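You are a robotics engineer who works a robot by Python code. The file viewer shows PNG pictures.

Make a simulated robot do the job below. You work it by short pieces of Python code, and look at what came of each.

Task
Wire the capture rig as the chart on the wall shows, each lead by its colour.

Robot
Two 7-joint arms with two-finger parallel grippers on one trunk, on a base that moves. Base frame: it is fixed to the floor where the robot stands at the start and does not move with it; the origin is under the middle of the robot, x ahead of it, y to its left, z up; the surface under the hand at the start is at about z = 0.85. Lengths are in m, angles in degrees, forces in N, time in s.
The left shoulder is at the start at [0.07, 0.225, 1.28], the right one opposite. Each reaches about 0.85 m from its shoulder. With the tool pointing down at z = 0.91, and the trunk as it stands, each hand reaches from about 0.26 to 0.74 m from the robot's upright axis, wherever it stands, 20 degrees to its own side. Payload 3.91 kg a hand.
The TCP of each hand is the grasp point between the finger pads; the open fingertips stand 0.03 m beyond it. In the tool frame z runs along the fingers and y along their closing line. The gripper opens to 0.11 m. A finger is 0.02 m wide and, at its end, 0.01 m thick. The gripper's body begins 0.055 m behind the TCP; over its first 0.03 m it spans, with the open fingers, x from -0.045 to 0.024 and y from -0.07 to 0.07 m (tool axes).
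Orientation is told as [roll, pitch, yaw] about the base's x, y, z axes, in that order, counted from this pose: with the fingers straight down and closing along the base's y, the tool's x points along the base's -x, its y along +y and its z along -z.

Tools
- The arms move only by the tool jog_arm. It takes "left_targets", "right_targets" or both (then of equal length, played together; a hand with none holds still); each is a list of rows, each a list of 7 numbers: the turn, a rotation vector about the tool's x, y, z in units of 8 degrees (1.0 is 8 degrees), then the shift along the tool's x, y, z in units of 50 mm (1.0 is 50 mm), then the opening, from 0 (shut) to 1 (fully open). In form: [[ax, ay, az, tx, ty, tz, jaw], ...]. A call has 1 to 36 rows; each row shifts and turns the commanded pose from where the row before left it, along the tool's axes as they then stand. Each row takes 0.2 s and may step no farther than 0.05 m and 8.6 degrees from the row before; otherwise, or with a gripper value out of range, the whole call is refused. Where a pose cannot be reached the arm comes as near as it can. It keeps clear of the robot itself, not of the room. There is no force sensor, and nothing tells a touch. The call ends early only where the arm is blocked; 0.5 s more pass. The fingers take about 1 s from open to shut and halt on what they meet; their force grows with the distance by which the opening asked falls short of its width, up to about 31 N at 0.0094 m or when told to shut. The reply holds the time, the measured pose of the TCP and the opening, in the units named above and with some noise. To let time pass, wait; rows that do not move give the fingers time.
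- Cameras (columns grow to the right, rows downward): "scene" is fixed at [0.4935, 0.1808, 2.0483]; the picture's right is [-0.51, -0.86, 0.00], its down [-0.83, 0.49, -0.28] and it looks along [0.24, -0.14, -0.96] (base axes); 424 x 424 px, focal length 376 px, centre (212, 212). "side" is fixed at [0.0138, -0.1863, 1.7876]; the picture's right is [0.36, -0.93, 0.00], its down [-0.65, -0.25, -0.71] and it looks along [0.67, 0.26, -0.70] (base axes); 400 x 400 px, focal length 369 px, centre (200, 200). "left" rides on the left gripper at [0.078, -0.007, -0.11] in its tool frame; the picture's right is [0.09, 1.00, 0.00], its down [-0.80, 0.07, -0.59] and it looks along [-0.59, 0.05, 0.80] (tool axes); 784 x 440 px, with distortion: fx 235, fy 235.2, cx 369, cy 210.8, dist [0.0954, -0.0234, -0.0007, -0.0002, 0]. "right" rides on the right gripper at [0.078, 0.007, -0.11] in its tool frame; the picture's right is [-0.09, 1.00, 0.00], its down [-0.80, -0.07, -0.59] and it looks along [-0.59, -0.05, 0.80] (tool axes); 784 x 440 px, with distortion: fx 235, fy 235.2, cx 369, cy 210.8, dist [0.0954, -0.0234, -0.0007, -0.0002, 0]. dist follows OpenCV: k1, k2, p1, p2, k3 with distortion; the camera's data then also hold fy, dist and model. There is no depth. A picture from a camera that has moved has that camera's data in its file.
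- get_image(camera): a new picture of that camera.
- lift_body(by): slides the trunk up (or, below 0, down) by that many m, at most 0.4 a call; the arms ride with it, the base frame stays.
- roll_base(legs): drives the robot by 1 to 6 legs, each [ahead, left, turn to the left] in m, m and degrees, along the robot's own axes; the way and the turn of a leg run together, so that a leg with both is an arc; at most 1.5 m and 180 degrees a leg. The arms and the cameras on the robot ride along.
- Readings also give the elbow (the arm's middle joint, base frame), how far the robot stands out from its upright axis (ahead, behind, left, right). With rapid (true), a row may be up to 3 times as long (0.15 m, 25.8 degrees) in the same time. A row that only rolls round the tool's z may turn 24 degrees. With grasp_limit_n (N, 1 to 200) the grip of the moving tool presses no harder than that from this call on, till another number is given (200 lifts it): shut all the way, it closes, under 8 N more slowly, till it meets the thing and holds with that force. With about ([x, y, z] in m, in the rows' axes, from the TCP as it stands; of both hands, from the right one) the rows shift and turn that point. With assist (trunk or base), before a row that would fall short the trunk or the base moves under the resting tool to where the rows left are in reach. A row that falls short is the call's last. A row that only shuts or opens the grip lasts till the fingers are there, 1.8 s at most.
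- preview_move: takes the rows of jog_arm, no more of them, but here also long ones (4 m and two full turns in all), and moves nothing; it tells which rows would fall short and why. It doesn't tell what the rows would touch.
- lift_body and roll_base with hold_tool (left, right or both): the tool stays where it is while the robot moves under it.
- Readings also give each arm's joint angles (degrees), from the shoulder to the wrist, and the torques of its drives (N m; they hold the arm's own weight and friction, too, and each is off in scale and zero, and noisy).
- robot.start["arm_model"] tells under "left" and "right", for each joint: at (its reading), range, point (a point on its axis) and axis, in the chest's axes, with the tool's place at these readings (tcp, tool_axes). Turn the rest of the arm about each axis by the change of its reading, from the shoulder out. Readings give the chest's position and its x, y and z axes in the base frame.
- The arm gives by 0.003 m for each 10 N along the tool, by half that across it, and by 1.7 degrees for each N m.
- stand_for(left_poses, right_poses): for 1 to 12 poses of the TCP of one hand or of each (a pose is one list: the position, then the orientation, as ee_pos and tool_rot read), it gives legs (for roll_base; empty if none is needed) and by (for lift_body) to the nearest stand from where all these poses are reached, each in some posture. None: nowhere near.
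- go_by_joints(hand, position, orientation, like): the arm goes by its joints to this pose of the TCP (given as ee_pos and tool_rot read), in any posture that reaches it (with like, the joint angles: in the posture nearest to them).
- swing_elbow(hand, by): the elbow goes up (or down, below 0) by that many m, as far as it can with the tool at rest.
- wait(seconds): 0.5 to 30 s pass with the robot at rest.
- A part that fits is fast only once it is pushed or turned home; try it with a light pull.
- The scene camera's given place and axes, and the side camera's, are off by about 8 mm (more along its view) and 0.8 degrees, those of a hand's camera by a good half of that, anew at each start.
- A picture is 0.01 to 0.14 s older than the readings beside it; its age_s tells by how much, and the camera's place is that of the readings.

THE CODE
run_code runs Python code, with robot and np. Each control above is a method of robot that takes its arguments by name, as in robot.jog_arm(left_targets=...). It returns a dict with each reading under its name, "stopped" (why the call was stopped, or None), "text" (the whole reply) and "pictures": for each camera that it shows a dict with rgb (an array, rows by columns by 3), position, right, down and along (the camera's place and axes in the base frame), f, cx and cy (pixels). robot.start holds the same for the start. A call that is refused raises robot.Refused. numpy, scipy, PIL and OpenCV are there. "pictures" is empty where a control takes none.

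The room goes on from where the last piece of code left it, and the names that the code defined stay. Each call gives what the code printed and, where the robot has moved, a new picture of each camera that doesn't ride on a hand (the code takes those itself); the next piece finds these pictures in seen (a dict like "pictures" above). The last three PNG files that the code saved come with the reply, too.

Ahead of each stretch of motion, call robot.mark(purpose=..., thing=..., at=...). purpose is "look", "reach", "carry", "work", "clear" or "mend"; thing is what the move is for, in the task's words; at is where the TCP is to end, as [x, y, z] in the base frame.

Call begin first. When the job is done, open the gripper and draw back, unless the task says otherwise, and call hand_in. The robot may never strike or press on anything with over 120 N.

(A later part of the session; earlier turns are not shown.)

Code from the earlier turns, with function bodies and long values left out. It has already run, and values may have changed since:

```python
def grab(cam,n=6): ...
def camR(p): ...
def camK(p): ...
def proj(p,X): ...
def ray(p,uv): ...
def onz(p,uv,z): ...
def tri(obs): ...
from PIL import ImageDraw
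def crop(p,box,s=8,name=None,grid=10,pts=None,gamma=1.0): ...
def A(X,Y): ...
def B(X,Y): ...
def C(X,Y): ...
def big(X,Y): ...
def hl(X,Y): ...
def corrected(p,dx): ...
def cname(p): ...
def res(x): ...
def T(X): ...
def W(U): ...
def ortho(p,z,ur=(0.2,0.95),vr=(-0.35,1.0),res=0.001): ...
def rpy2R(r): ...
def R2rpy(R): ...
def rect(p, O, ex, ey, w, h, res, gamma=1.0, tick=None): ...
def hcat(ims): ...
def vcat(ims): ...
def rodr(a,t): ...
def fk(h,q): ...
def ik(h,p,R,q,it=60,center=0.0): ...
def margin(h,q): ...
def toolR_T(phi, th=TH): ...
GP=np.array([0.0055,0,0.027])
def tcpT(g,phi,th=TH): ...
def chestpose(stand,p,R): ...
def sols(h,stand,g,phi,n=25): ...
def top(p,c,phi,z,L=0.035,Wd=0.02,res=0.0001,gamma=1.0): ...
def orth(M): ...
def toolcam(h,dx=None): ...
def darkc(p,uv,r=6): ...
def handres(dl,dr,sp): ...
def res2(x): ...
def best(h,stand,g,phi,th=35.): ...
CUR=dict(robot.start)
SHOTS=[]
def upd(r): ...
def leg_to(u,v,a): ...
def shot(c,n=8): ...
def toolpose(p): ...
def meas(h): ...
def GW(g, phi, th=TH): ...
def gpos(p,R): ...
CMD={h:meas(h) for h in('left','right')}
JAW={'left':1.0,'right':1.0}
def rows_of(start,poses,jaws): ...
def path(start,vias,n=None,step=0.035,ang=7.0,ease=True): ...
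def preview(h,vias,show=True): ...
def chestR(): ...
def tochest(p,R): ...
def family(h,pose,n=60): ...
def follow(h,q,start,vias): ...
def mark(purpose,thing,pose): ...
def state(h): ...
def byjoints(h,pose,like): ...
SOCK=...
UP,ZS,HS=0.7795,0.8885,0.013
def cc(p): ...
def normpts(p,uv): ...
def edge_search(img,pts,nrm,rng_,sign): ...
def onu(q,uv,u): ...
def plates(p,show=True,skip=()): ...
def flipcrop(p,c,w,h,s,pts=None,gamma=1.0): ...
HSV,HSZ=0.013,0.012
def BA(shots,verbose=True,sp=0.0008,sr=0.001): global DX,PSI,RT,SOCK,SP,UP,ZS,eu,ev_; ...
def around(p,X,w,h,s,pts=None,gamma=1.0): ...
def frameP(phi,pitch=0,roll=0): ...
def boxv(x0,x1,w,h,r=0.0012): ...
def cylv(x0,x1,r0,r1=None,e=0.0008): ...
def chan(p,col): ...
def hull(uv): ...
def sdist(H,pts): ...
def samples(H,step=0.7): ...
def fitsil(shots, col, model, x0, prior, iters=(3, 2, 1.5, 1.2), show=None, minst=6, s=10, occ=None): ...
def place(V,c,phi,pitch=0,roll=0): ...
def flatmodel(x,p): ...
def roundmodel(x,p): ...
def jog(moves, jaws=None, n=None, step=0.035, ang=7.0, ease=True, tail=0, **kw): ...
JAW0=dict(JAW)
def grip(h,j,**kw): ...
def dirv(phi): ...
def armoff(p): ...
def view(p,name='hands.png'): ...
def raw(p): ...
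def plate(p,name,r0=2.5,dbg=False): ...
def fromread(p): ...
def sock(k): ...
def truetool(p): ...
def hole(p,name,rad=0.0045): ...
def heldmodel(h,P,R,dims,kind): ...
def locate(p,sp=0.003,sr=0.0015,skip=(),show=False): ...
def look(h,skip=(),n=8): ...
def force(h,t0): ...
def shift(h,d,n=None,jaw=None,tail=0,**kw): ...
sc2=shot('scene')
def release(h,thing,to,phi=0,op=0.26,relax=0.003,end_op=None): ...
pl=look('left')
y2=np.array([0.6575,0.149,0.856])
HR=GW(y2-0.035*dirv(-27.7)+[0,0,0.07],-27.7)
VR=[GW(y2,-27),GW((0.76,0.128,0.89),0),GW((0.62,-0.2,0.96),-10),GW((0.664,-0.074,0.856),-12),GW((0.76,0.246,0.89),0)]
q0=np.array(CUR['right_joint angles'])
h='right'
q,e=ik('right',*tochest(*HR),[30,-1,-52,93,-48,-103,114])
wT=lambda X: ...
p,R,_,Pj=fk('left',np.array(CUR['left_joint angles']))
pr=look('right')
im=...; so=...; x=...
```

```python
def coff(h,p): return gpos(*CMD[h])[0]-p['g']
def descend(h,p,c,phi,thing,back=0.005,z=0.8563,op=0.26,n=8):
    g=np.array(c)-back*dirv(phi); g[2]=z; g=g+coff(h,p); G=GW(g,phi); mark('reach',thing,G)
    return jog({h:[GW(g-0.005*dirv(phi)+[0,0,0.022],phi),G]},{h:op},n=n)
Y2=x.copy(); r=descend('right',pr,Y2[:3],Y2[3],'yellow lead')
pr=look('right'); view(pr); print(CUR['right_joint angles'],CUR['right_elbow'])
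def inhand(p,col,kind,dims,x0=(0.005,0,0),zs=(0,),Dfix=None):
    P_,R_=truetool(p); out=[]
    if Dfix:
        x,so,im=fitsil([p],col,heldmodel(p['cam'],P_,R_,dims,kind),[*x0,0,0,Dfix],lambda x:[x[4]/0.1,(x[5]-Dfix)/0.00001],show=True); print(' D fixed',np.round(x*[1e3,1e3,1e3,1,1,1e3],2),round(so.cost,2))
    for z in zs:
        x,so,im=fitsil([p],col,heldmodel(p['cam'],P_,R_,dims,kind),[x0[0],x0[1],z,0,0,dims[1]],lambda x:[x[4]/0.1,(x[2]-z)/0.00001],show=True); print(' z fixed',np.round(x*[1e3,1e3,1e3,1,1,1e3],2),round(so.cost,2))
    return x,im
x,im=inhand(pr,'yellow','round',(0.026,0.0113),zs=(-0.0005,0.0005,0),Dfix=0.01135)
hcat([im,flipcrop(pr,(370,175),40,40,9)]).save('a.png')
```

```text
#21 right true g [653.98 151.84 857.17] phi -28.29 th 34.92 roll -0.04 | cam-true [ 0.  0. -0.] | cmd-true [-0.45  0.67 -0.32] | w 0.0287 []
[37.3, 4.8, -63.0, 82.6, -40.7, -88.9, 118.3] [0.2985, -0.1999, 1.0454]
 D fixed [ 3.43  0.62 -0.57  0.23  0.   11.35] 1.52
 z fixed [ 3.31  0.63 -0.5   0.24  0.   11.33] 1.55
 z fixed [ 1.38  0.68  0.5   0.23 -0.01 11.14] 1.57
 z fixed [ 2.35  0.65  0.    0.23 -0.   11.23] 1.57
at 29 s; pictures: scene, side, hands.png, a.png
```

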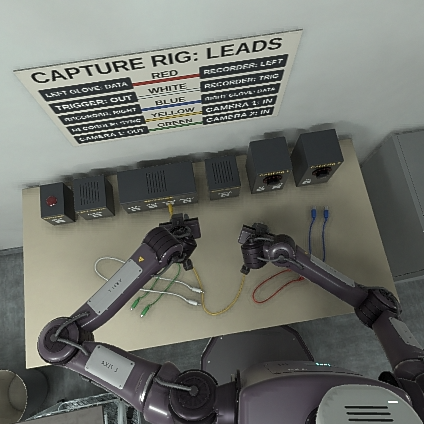

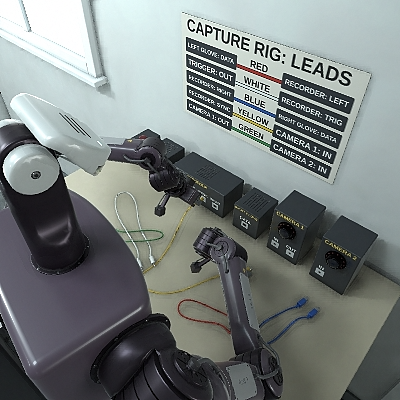

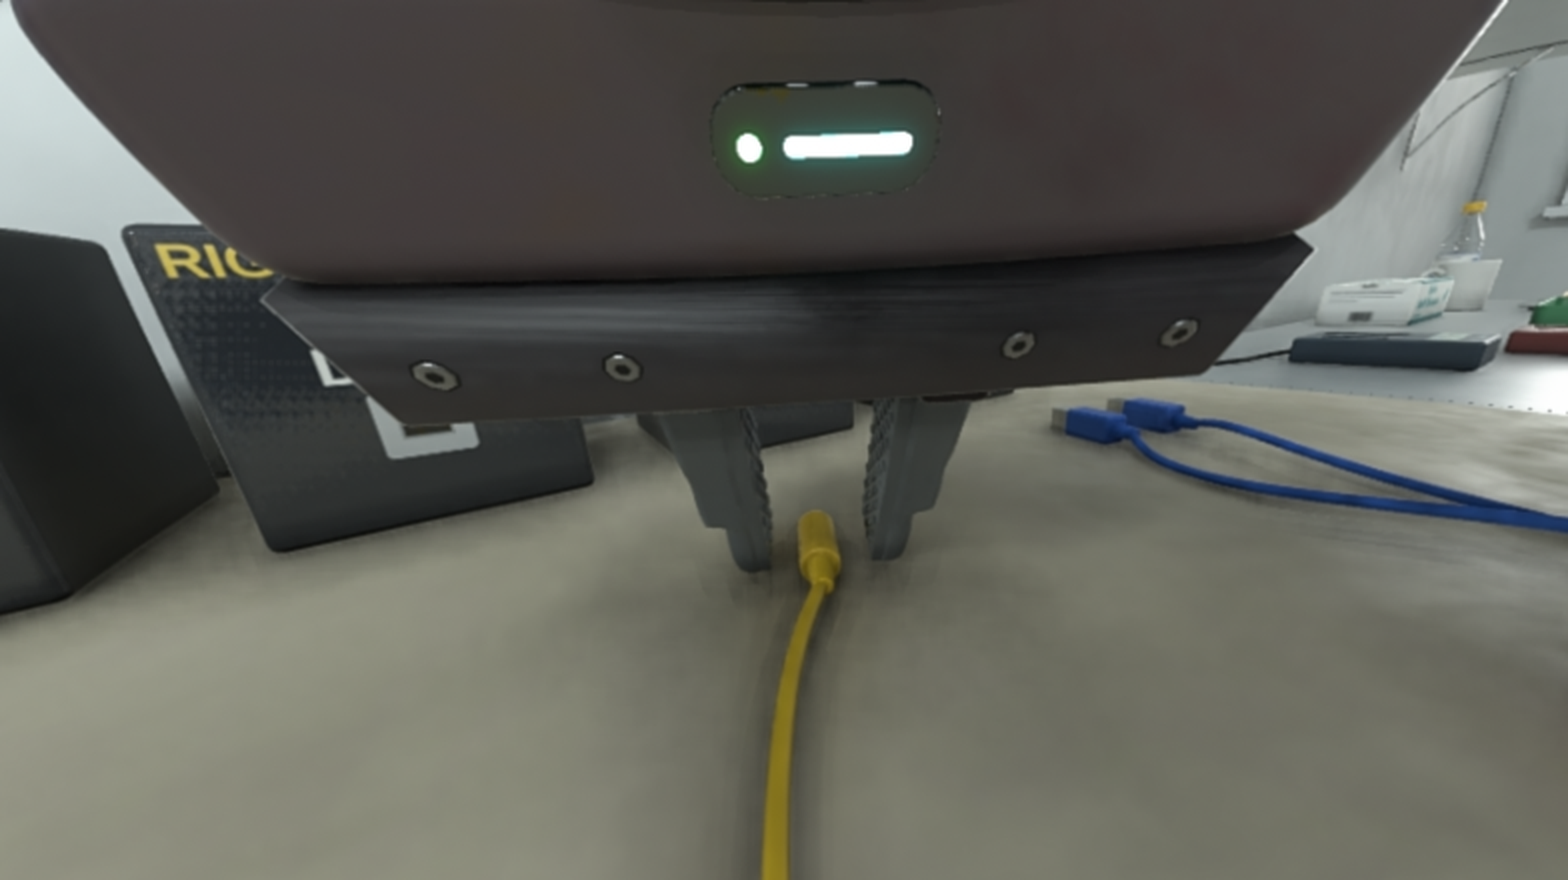

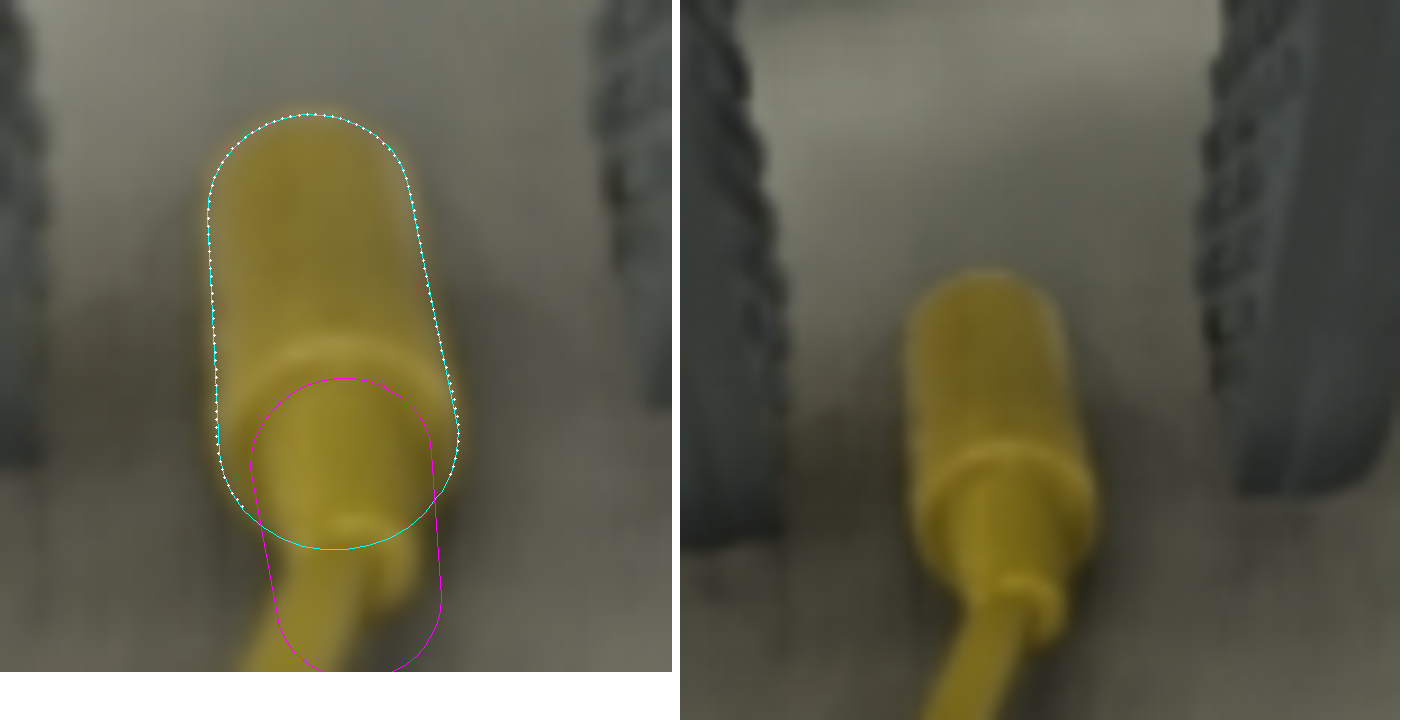

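```python
def close_on(h,d):
    p,R=CMD[h]; p1=p+W(d)
    r=upd(robot.jog_arm(**{h+'_targets':rows_of(CMD[h],[(p1,R),(p1,R)],[JAW[h],0.0])})); CMD[h]=(p1,R); JAW[h]=JAW0[h]=0.0; return r
g_before=pr['g'].copy()
r=close_on('right',-0.0015*dirv(Y2[3])+[0,0,-0.0007])
pr=look('right'); d=pr['g']-g_before; print('moved along, z',d@dirv(Y2[3]),d[2])
def fingers(p,w):
    P_,R_=truetool(p); o=[]
    for s in(-1,1): o.append(np.array([[x,s*y,z] for x in(-.01,.01) for y in(w/2,w/2+0.01) for z in(-0.04,0.03)])@R_.T+P_)
    return o
def held(p,col,kind,dims,x0,sig=(0.001,0.001,0.0005),pit=1.0,show=True):
    P_,R_=truetool(p); mod=heldmodel(p['cam'],P_,R_,dims,kind); Rp=R_@toolR_T(0).T; c=P_+R_@GP
    # hide the stretch of the sides that lies on the pads
    blk=[np.array([[a,s*b,z] for a in(-0.006,0.011) for b in(dims[1]/2-0.0012,dims[1]/2+0.004) for z in(-0.003,0.004)])@Rp.T+c+Rp@[0,x0[1],0] for s in(-1,1)]
    x,so,im=fitsil([p],col,mod,[*x0,0,0,dims[1]],lambda x:[*((x[:3]-x0)/sig),x[3]/0.7,x[4]/pit,(x[5]-dims[1])/0.0001],show=show,occ=lambda p:blk,iters=(2.5,1.5,1.2))
    print(' held',np.round(x*[1e3,1e3,1e3,1,1,1e3],2),round(so.cost,2),len(so.fun)); return x,im
xh,im=held(pr,'yellow','round',(0.0262,0.0113),np.array([0.0058,0.0004,-0.0003]),pit=0.3); PK=pr
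hcat([im,flipcrop(pr,(370,175),40,40,9)]).save('a.png')
assert 0.008<CUR['right_grip_width']<0.013
def tipstart(k,ahead,off): return sock(k)+[-ahead,0,0]+off
g0=gpos(*CMD['right'])[0]; off=np.array([-0.0003,0.0007,0.0003]); tgt=sock('C1IN')+[-0.040,-0.0004,0.0003]+off
mark('carry','yellow lead to CAMERA 1: IN',GW(sock('C1IN')+[-0.019,0,0],0))
r=jog({'right':[GW(g0+[0.004,-0.002,0.022],-25),GW((0.712,tgt[1]+0.002,0.892),0),GW(tgt,0)]},step=0.025,tail=1)
pr=look('right',skip=('C1IN',)); view(pr); T0=np.array(CUR['right_joint torques']); print(hole(pr,'C1IN'),CUR['clock'])
xh2,im=held(pr,'yellow','round',(0.0262,0.0113),xh[:3],pit=1.0)
hcat([im,flipcrop(pr,(370,190),45,55,7)]).save('b.png')
```

```text
#22 right true g [652.86 153.5  856.31] phi -28.26 th 34.81 roll -0.14 | cam-true [ 0.  0. -0.] | cmd-true [-0.65 -0.29 -0.16] | w 0.0108 []
moved along, z -0.001776631059738514 -0.0008577217351100064
 held [ 5.95  0.07 -0.11 -0.05  0.02 11.33] 0.45 36
#23 right true g [736.66 127.36 891.7 ] phi -0.33 th 34.94 roll -0.18 | cam-true [ 0.54  1.41 -1.47] | cmd-true [ 0.84  0.62 -1.66] | w 0.0108 ['RG', 'C1OUT', 'C2IN']
(array([ 0.0003, -0.0001]), np.float64(0.006749556349170227)) 32.1
 held [ 6.03  0.02 -0.2  -0.   -0.12 11.27] 0.9 36
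at 32 s; pictures: scene, side, a.png, hands.png, b.png
```

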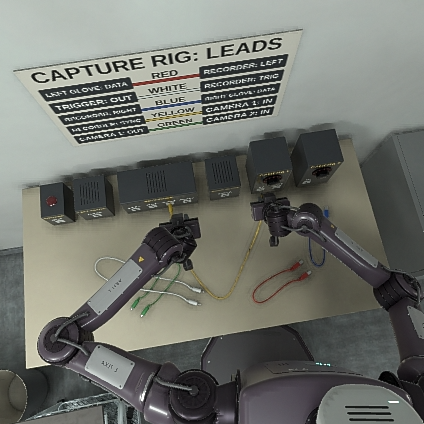

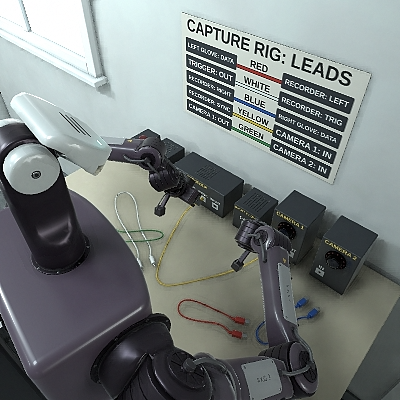

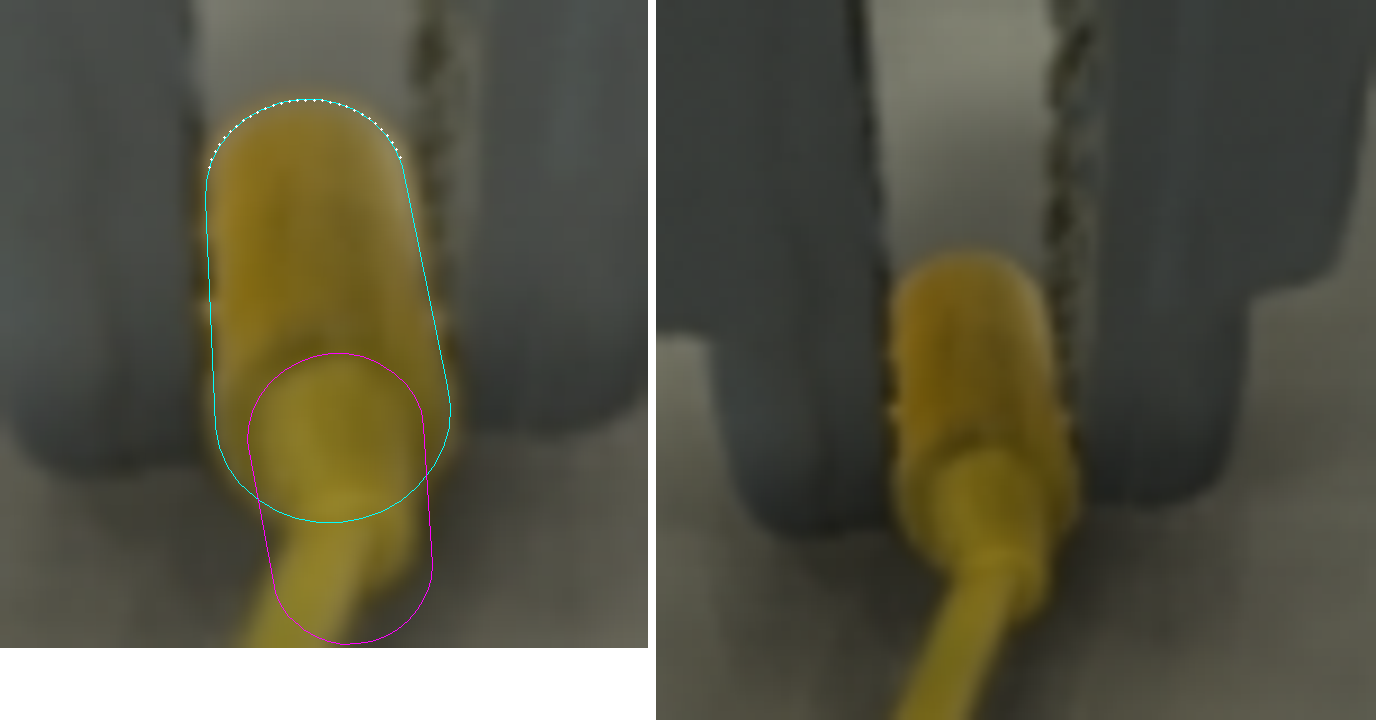

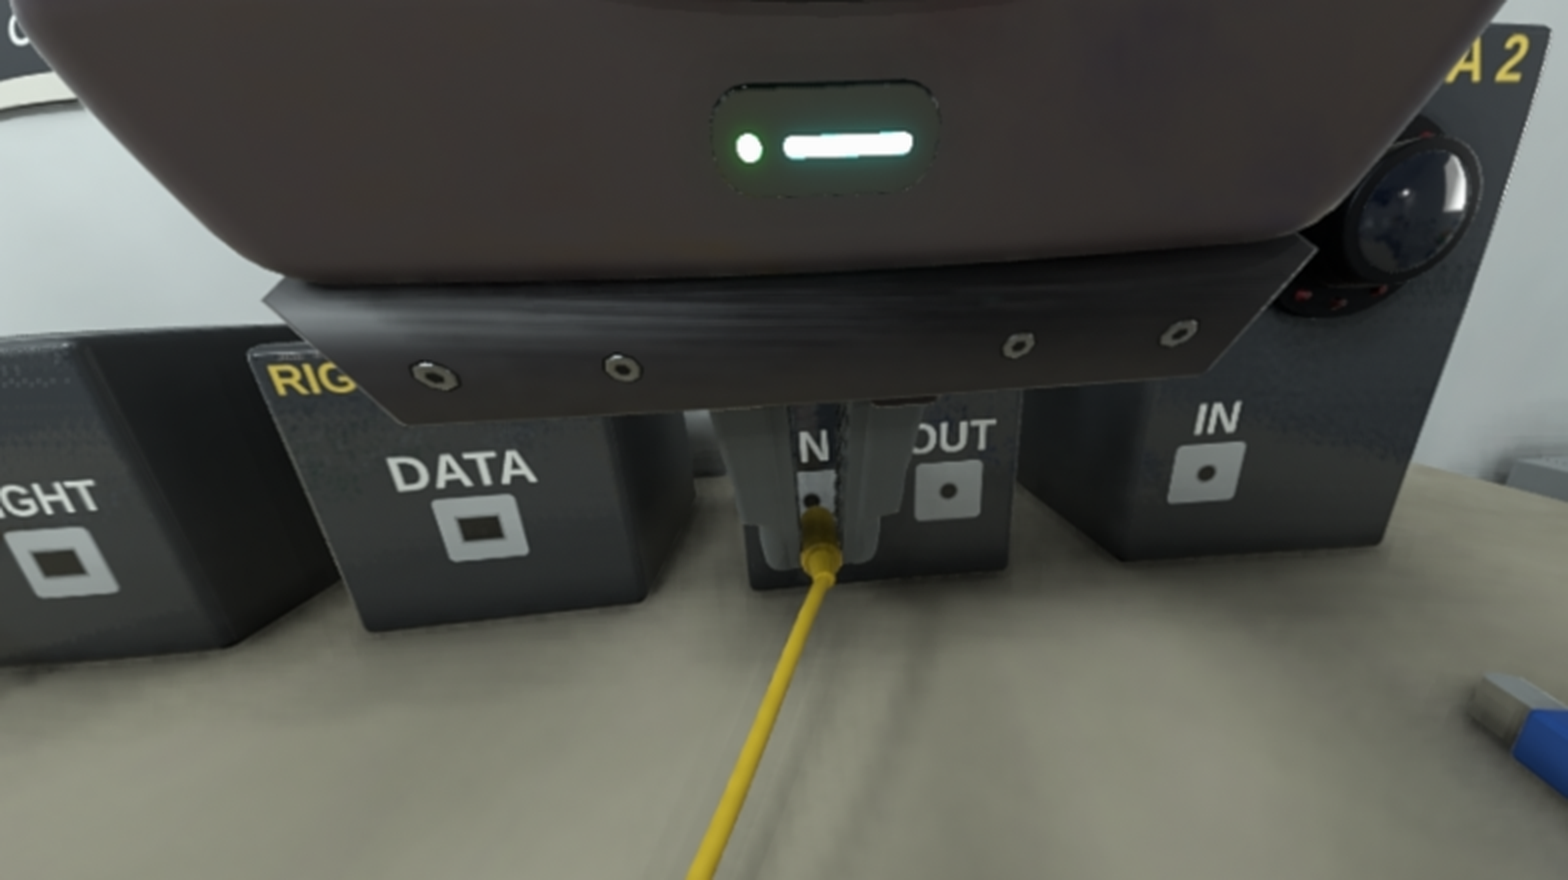

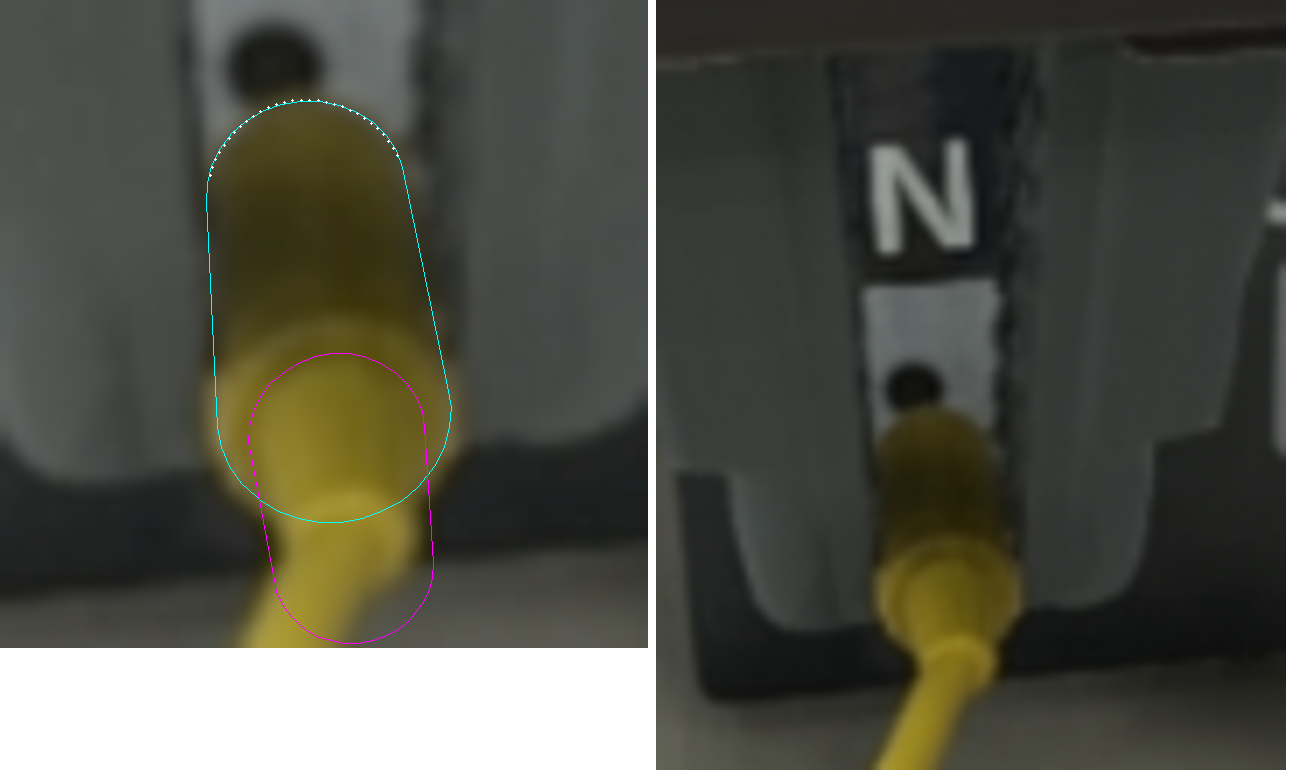

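```python
pl=look('left')
use=[SHOTS[i] for i in(2,3,4,5,6,7,9,19,20,23)]
s=BA(use,sp=0.0018,sr=0.002)
for p in(pr,pl): locate(p,skip=('C1IN',) if p is pr else ()); p['g']=gpos(*truetool(p))[0]; print(p['g'])
print(hole(pr,'C1IN')); xh2,im=held(pr,'yellow','round',(0.0262,0.0113),xh[:3],pit=1.0)
P_,R_=truetool(pr); Rp=R_@toolR_T(0).T
def plugpts(p,xh,L=0.0262,pin=0.0105):
    P_,R_=truetool(p); Rp=R_@toolR_T(0).T; Rq=Rp@frameP(xh[3],xh[4]); c=P_+R_@GP+Rp@xh[:3]
    return T(c+Rq[:,0]*L/2),T(c+Rq[:,0]*(L/2+pin))
fr,tip=plugpts(pr,xh2); print('front',fr,'tip',tip,'socket',sock('C1IN'))
a=around(pl,tip,45,35,9,pts=[tip,fr,sock('C1IN')],gamma=0.8).rotate(180)
circ=lambda u,v,z,r:[[u,v+r*np.cos(t),z+r*np.sin(t)] for t in np.linspace(0,6.28,24)]
b=around(pr,[0.765,-0.053,0.972],55,55,7,pts=circ(UP-0.016,-0.053,0.973,0.018)+circ(UP,-0.053,0.973,0.03),gamma=0.6).rotate(180)
hcat([a,b]).save('a.png')
```

```text
#24 left true g [700.84 398.45 950.35] phi -0.02 th 35.25 roll 0.16 | cam-true [-0.31  0.82 -0.18] | cmd-true [-0.84  1.55 -0.35] | w 0.029 ['TRIGGER', 'LG', 'LEFT', 'TRIG', 'RIGHT', 'RG', 'C1IN']
cost 26.0 n 199 UP 0.7779 ZS 0.8889 PSI -21.305 {'TRIGGER': np.float64(784.2), 'LG': np.float64(664.4), 'LEFT': np.float64(538.7), 'TRIG': np.float64(483.0), 'SYNC': np.float64(427.3), 'RIGHT': np.float64(371.5), 'RG': np.float64(245.9), 'C1IN': np.float64(128.4), 'C1OUT': np.float64(75.0), 'C2IN': np.float64(-25.9)}
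[-0.0009 -0.0015  0.0007 -0.0027  0.0001  0.0028] [-0.0018  0.0038  0.0104 -0.0091 -0.0084  0.0013]
[ 0.  -0.8  0.3  0.9  0.7 -1.3 -0.8  1.8  0.7  0.1 -0.9 -0.2 -0.4 -0.1  0.2  0.2  0.9 -0.4  0.4  0.6  0.3 -1.2 -0.6  1.5 -0.8  0.8  0.5 -0.1  0.1 -0.3 -0.3
 -0.3 -0.6]
2 left [-0.3  0.5  2.5] [-0.05 -0.06 -0.04]
3 right [-0.4 -1.2  0.5] [ 0.01 -0.01 -0.03]
4 left [ 0.  -0.4 -0.3] [ 0.   -0.03 -0.04]
5 right [ 1.8  1.6 -2.4] [-0.    0.01  0.  ]
6 left [ 1.1  1.4 -0.3] [0.02 0.03 0.06]
7 left [-0.6  1.  -0.7] [ 0.01  0.02 -0.01]
9 left [-1.  -1.1 -0.6] [ 0.01 -0.02 -0.  ]
19 left [ 0.3 -0.1  0.2] [-0.01  0.02  0.02]
20 right [ 0.5 -0.4 -0.2] [-0.  0. -0.]
23 right [-0.7 -0.9  1. ] [-0.01 -0.05  0.09]
[0.7365 0.1279 0.8913]
[0.7008 0.3993 0.95  ]
(array([ 0.0002, -0.0001]), np.float64(0.006744838688463007))
 held [ 6.05  0.01 -0.19 -0.01 -0.12 11.27] 0.89 36
front [0.7557 0.1278 0.8911] tip [0.7662 0.1278 0.891 ] socket [0.7779 0.1284 0.8889]
at 32 s; pictures: a.png
```

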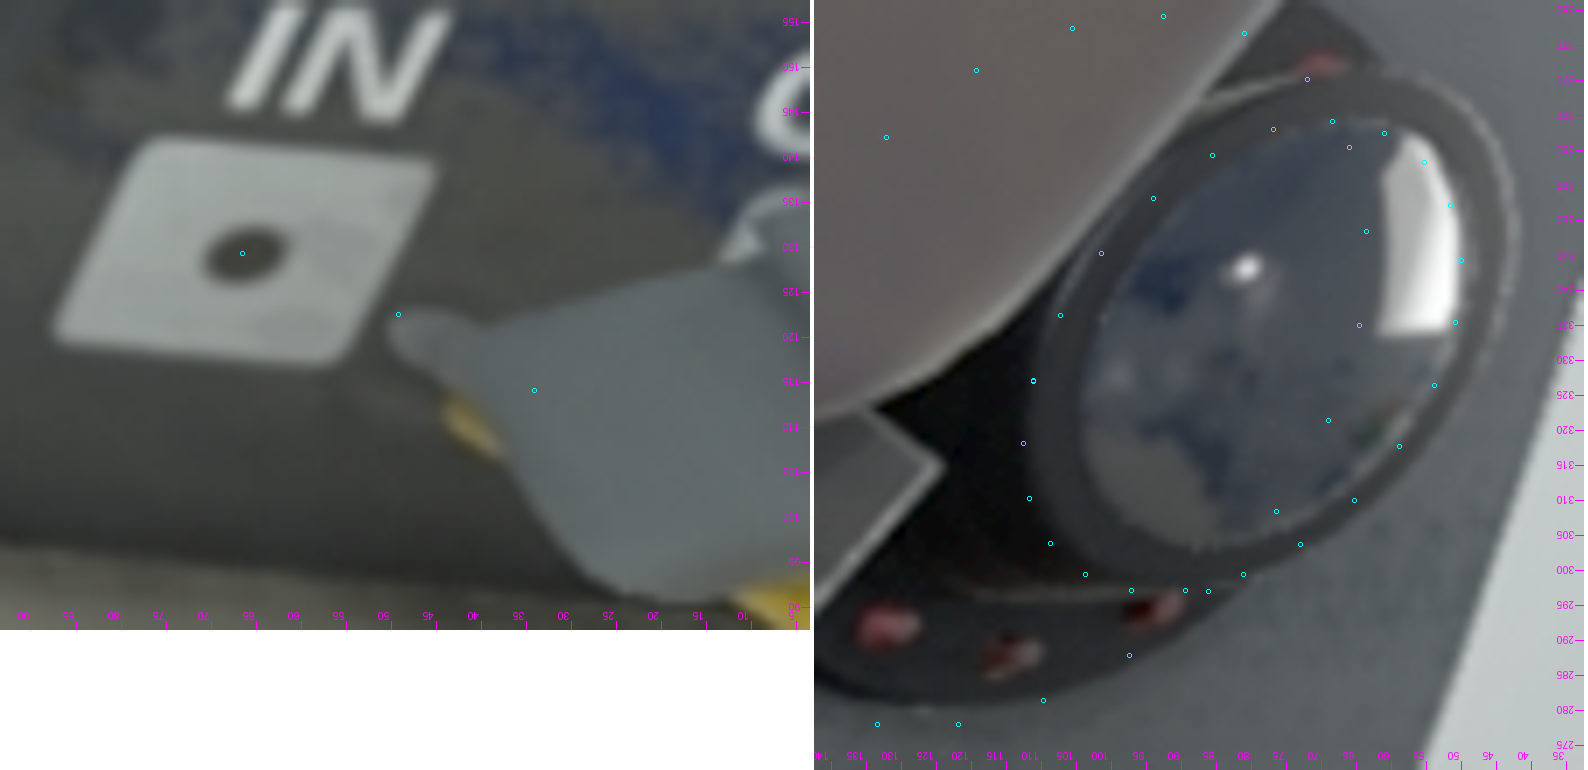

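```python
def overlay(p,sets,c,w,h,s,gamma=0.7):
    q=cc(p); cu=proj(q,c)[0]; x0,y0=int(cu[0]-w),int(cu[1]-h); im=crop(p,(x0,y0,x0+2*w,y0+2*h),s,None,0,None,gamma); d=ImageDraw.Draw(im)
    for V,col in sets: d.polygon([((u-x0+.5)*s,(v-y0+.5)*s) for u,v in hull(proj(q,V))],outline=col)
    return im.rotate(180)
P_,R_=truetool(pr); Rp=R_@toolR_T(0).T; c=P_+R_@GP+Rp@xh2[:3]
sets=[(cylv(-0.0131,0.0131,0.0055)@Rp.T+c,(255,0,0)),(cylv(0.0131,0.0231,0.00275)@Rp.T+c,(0,255,255))]+[(f,(255,0,255)) for f in fingers(pr,0.0108)[1:]]
sets.append((W([sock('C1IN')+[0,a*HSV,b*HSZ] for a,b in[(-1,-1),(1,-1),(1,1),(-1,1)]]),(0,255,0)))
vcat([overlay(pl,sets,W(tip),48,30,15),overlay(pl,[],W(tip),48,30,15)]).save('a.png')
```

```text
at 32 s; pictures: a.png
```

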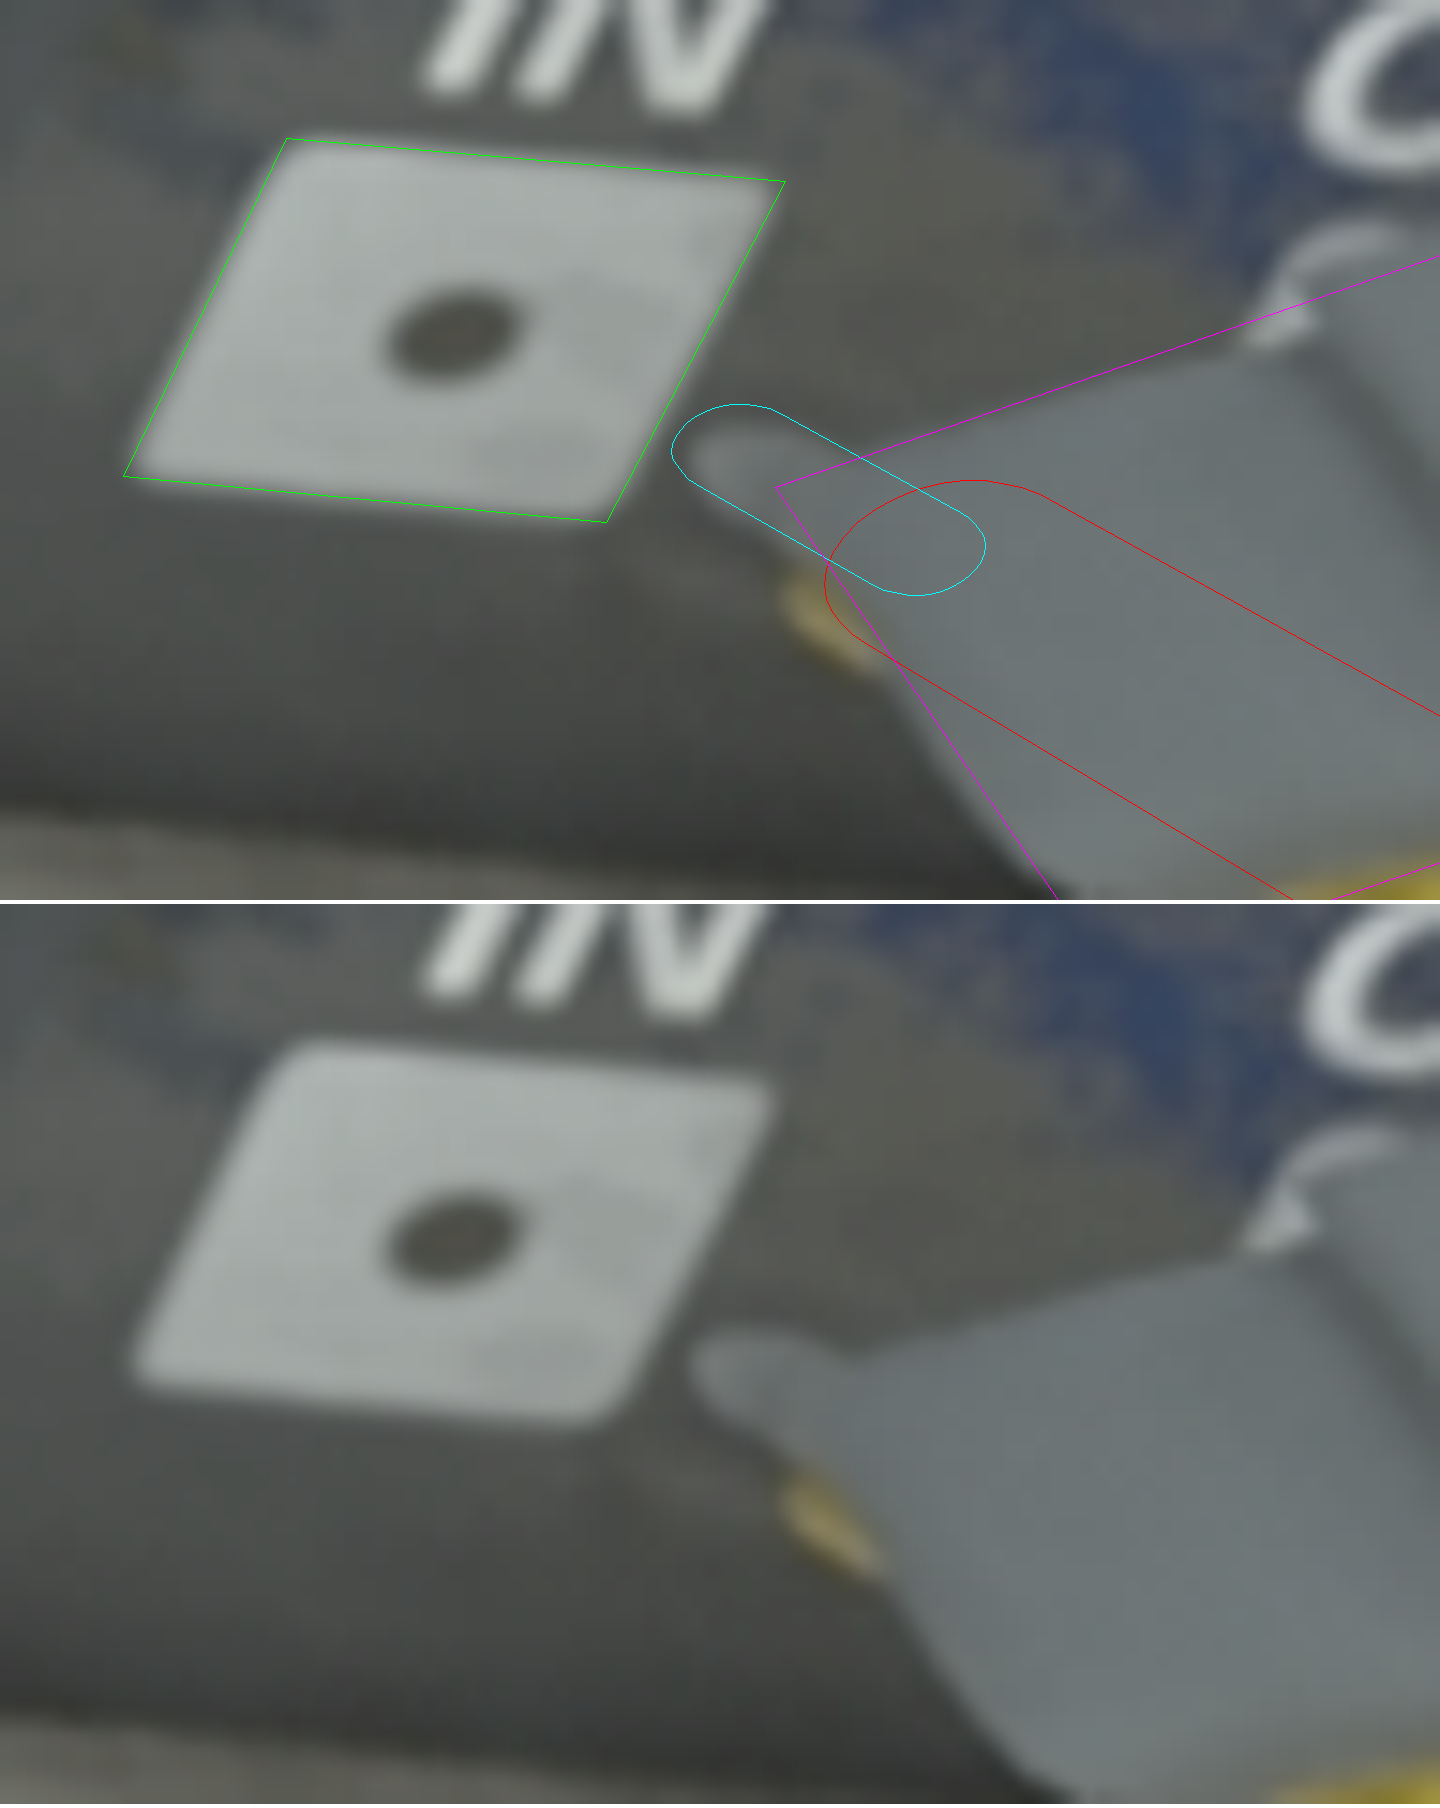

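```python
ZT=ZS-0.0391
XH={'right':np.array([0.0076,0.0001,-0.0010,0,0])}
def aim(h,p,k,L=0.0262,pin=0.0097,dh=(0,0,0)):
    fr,tip=plugpts(p,XH[h],L,pin); s=sock(k)+np.array(dh); e=s-tip
    print('   tip->hole',np.round(e*1e3,2),' front->plate %.2f'%((s[0]-fr[0])*1e3)); return e
e=aim('right',pr,'C1IN',dh=(0,0.0002,-0.0001))
mark('work','yellow lead into CAMERA 1: IN',GW(sock('C1IN')+[-0.02,0,0],0))
p,R=CMD['right']
r=jog({'right':[(p+W([0.004,e[1],e[2]]),R),(p+W([e[0]-0.001,e[1],e[2]]),R)]},n=4)
pr=look('right',skip=('C1IN',)); e=aim('right',pr,'C1IN',dh=(0,0.0002,-0.0001)); print('force',force('right',T0))
pl=shot('left'); locate(pl)
hcat([flipcrop(pr,(370,190),45,55,7),overlay(pl,[],W(sock('C1IN')),40,30,12)]).save('b.png')
```

```text
tip->hole [11.02  0.74 -1.42]  front->plate 20.72
#25 right true g [747.28 129.05 888.4 ] phi -0.30 th 34.94 roll -0.18 | cam-true [ 0.44  1.92 -1.06] | cmd-true [ 0.22 -0.29  0.22] | w 0.0108 ['RG', 'C1OUT', 'C2IN']
   tip->hole [ 0.26 -0.39  1.47]  front->plate 9.96
force [-0.5796  0.5025  1.1408]
at 33 s; pictures: scene, side, b.png
```

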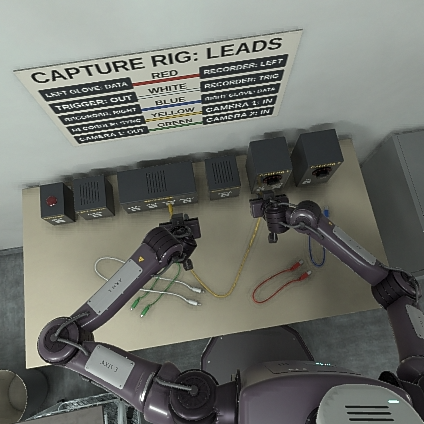

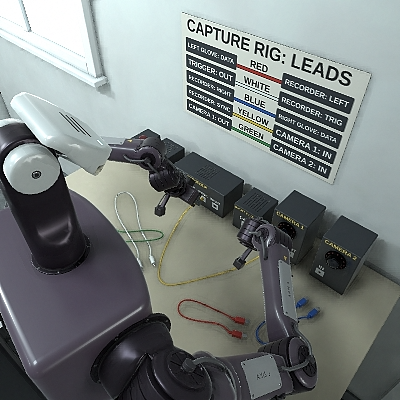

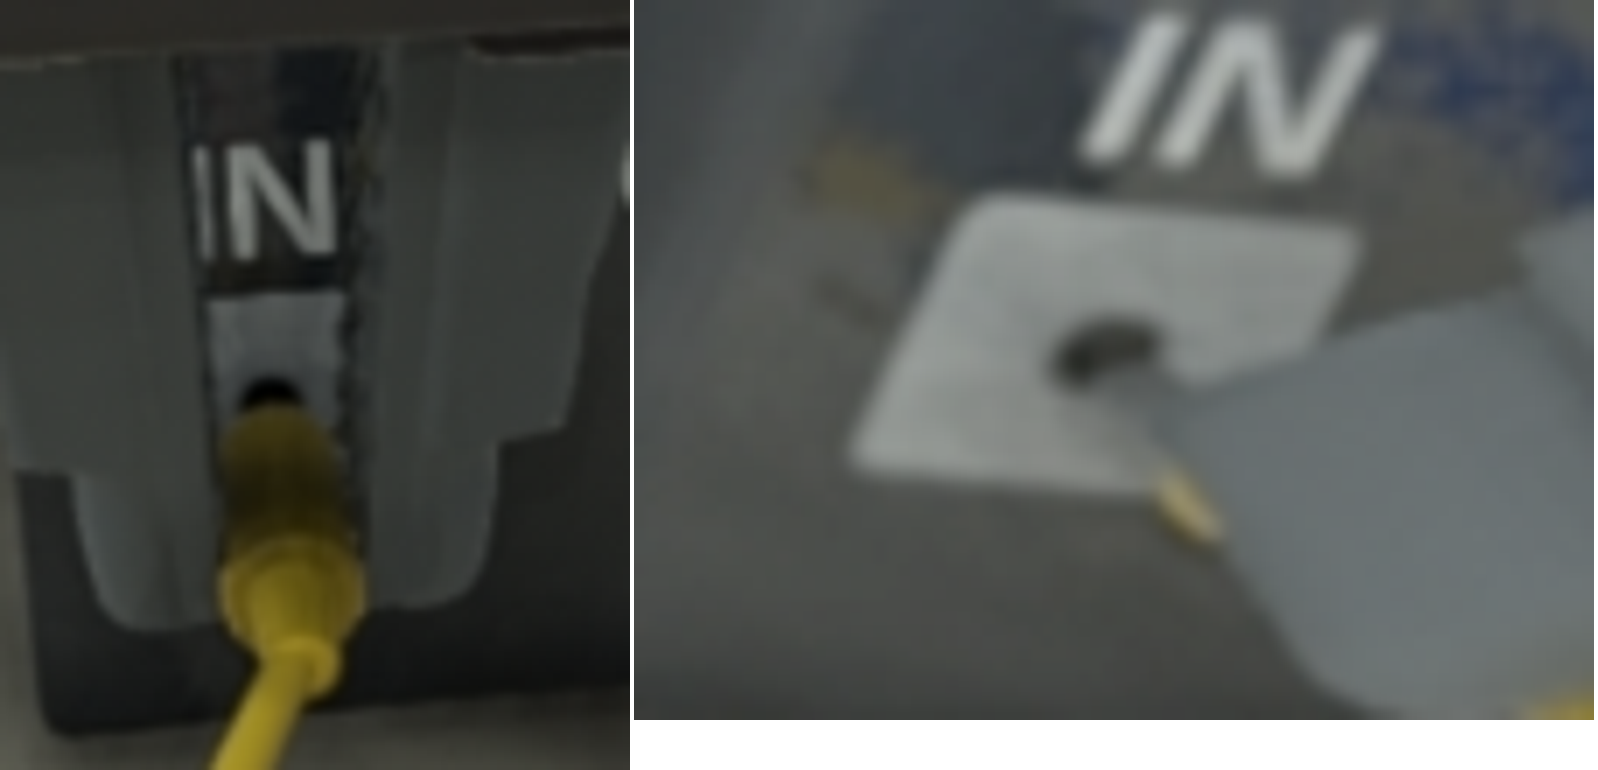

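```python
p,R=CMD['right']
r=jog({'right':[(p+W([0.0,e[1],e[2]]),R),(p+W([0.002,e[1],e[2]]),R),(p+W([0.007,e[1],e[2]]),R)]},n=6,step=0.002) if False else None
ps=[(p+W([a,e[1]*b,e[2]*b]),R) for a,b in[(0,1),(0.001,1),(0.003,1),(0.007,1)]]
r=upd(robot.jog_arm(right_targets=rows_of(CMD['right'],ps,[0]*4))); CMD['right']=ps[-1]
pr=look('right',skip=('C1IN',)); e=aim('right',pr,'C1IN',dh=(0,0.0002,-0.0001)); print('force',force('right',T0))
pl=shot('left'); locate(pl)
hcat([flipcrop(pr,(370,190),45,55,7),overlay(pl,[],W(sock('C1IN')),40,30,12)]).save('b.png')
```

```text
#27 right true g [751.   128.97 889.85] phi -0.23 th 34.80 roll -0.27 | cam-true [1.78 1.63 0.67] | cmd-true [ 3.5  -0.6   0.23] | w 0.0108 ['RG', 'C1OUT', 'C2IN']
   tip->hole [-3.46 -0.34  0.08]  front->plate 6.24
force [ 6.3745  1.0791 -1.0553]
at 34 s; pictures: scene, side, b.png
```

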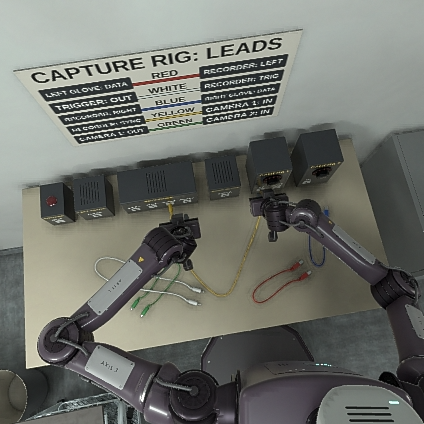

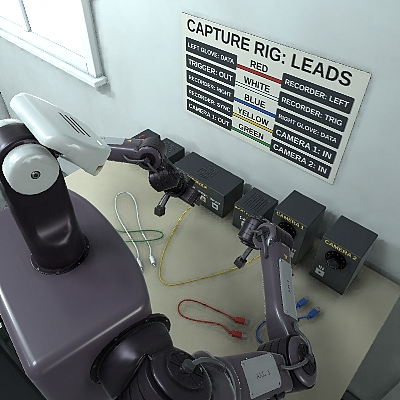

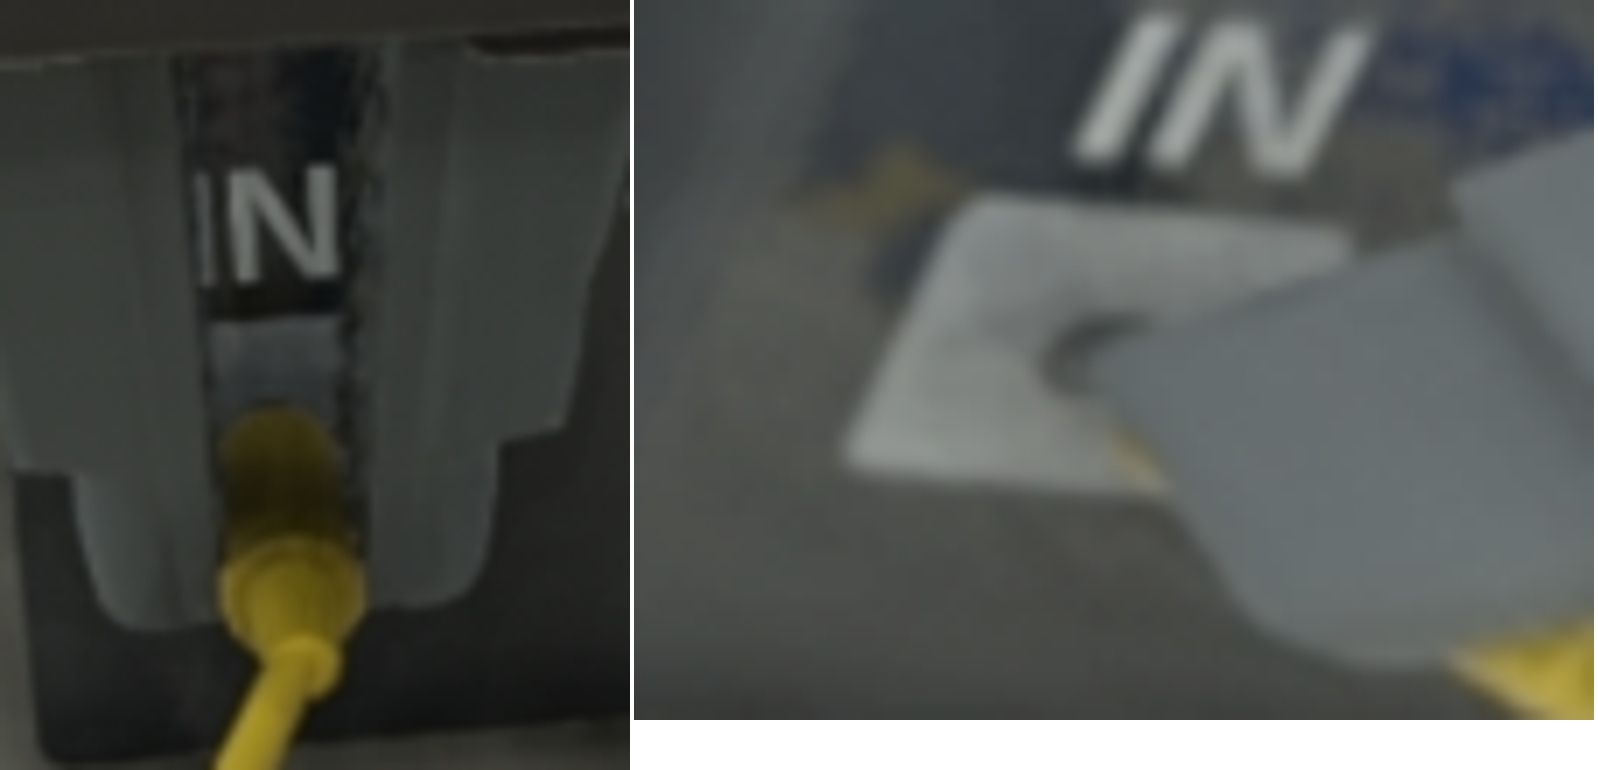

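```python
r=shift('right',[0.016,0,0],n=4)
pr=look('right',skip=('C1IN',)); e=aim('right',pr,'C1IN',dh=(0,0.0002,-0.0001)); print('force',force('right',T0)); locate(pr,skip=('C1IN',),show=True)
pl=shot('left'); locate(pl,show=True)
hcat([flipcrop(pr,(370,190),45,55,7),overlay(pl,[],W(sock('C1IN')),40,30,12)]).save('b.png')
```

```text
#29 right true g [759.11 128.96 889.71] phi 0.16 th 33.74 roll -0.40 | cam-true [1.54 0.92 0.69] | cmd-true [11.39 -0.59  0.37] | w 0.0109 ['RG', 'C1OUT', 'C2IN']
   tip->hole [-11.54  -0.53   0.79]  front->plate -1.85
force [30.7486  3.8623 -6.0562]
['RG', 'C1OUT', 'C2IN'] [-0.2 -0.4  0.6  1.4 -0.3 -0.5 -0.2 -0.4 -0.4 -0.  -2.4 -0.3]
['TRIGGER', 'LG', 'LEFT', 'TRIG', 'RIGHT', 'RG'] [-0.   0.2 -0.1 -0.2  0.4 -0.5 -0.6  0.6  0.6 -0.1 -0.3  0.  -0.5 -0.3 -0.5  0.1 -1.1  0.1]
at 35 s; pictures: scene, side, b.png
```

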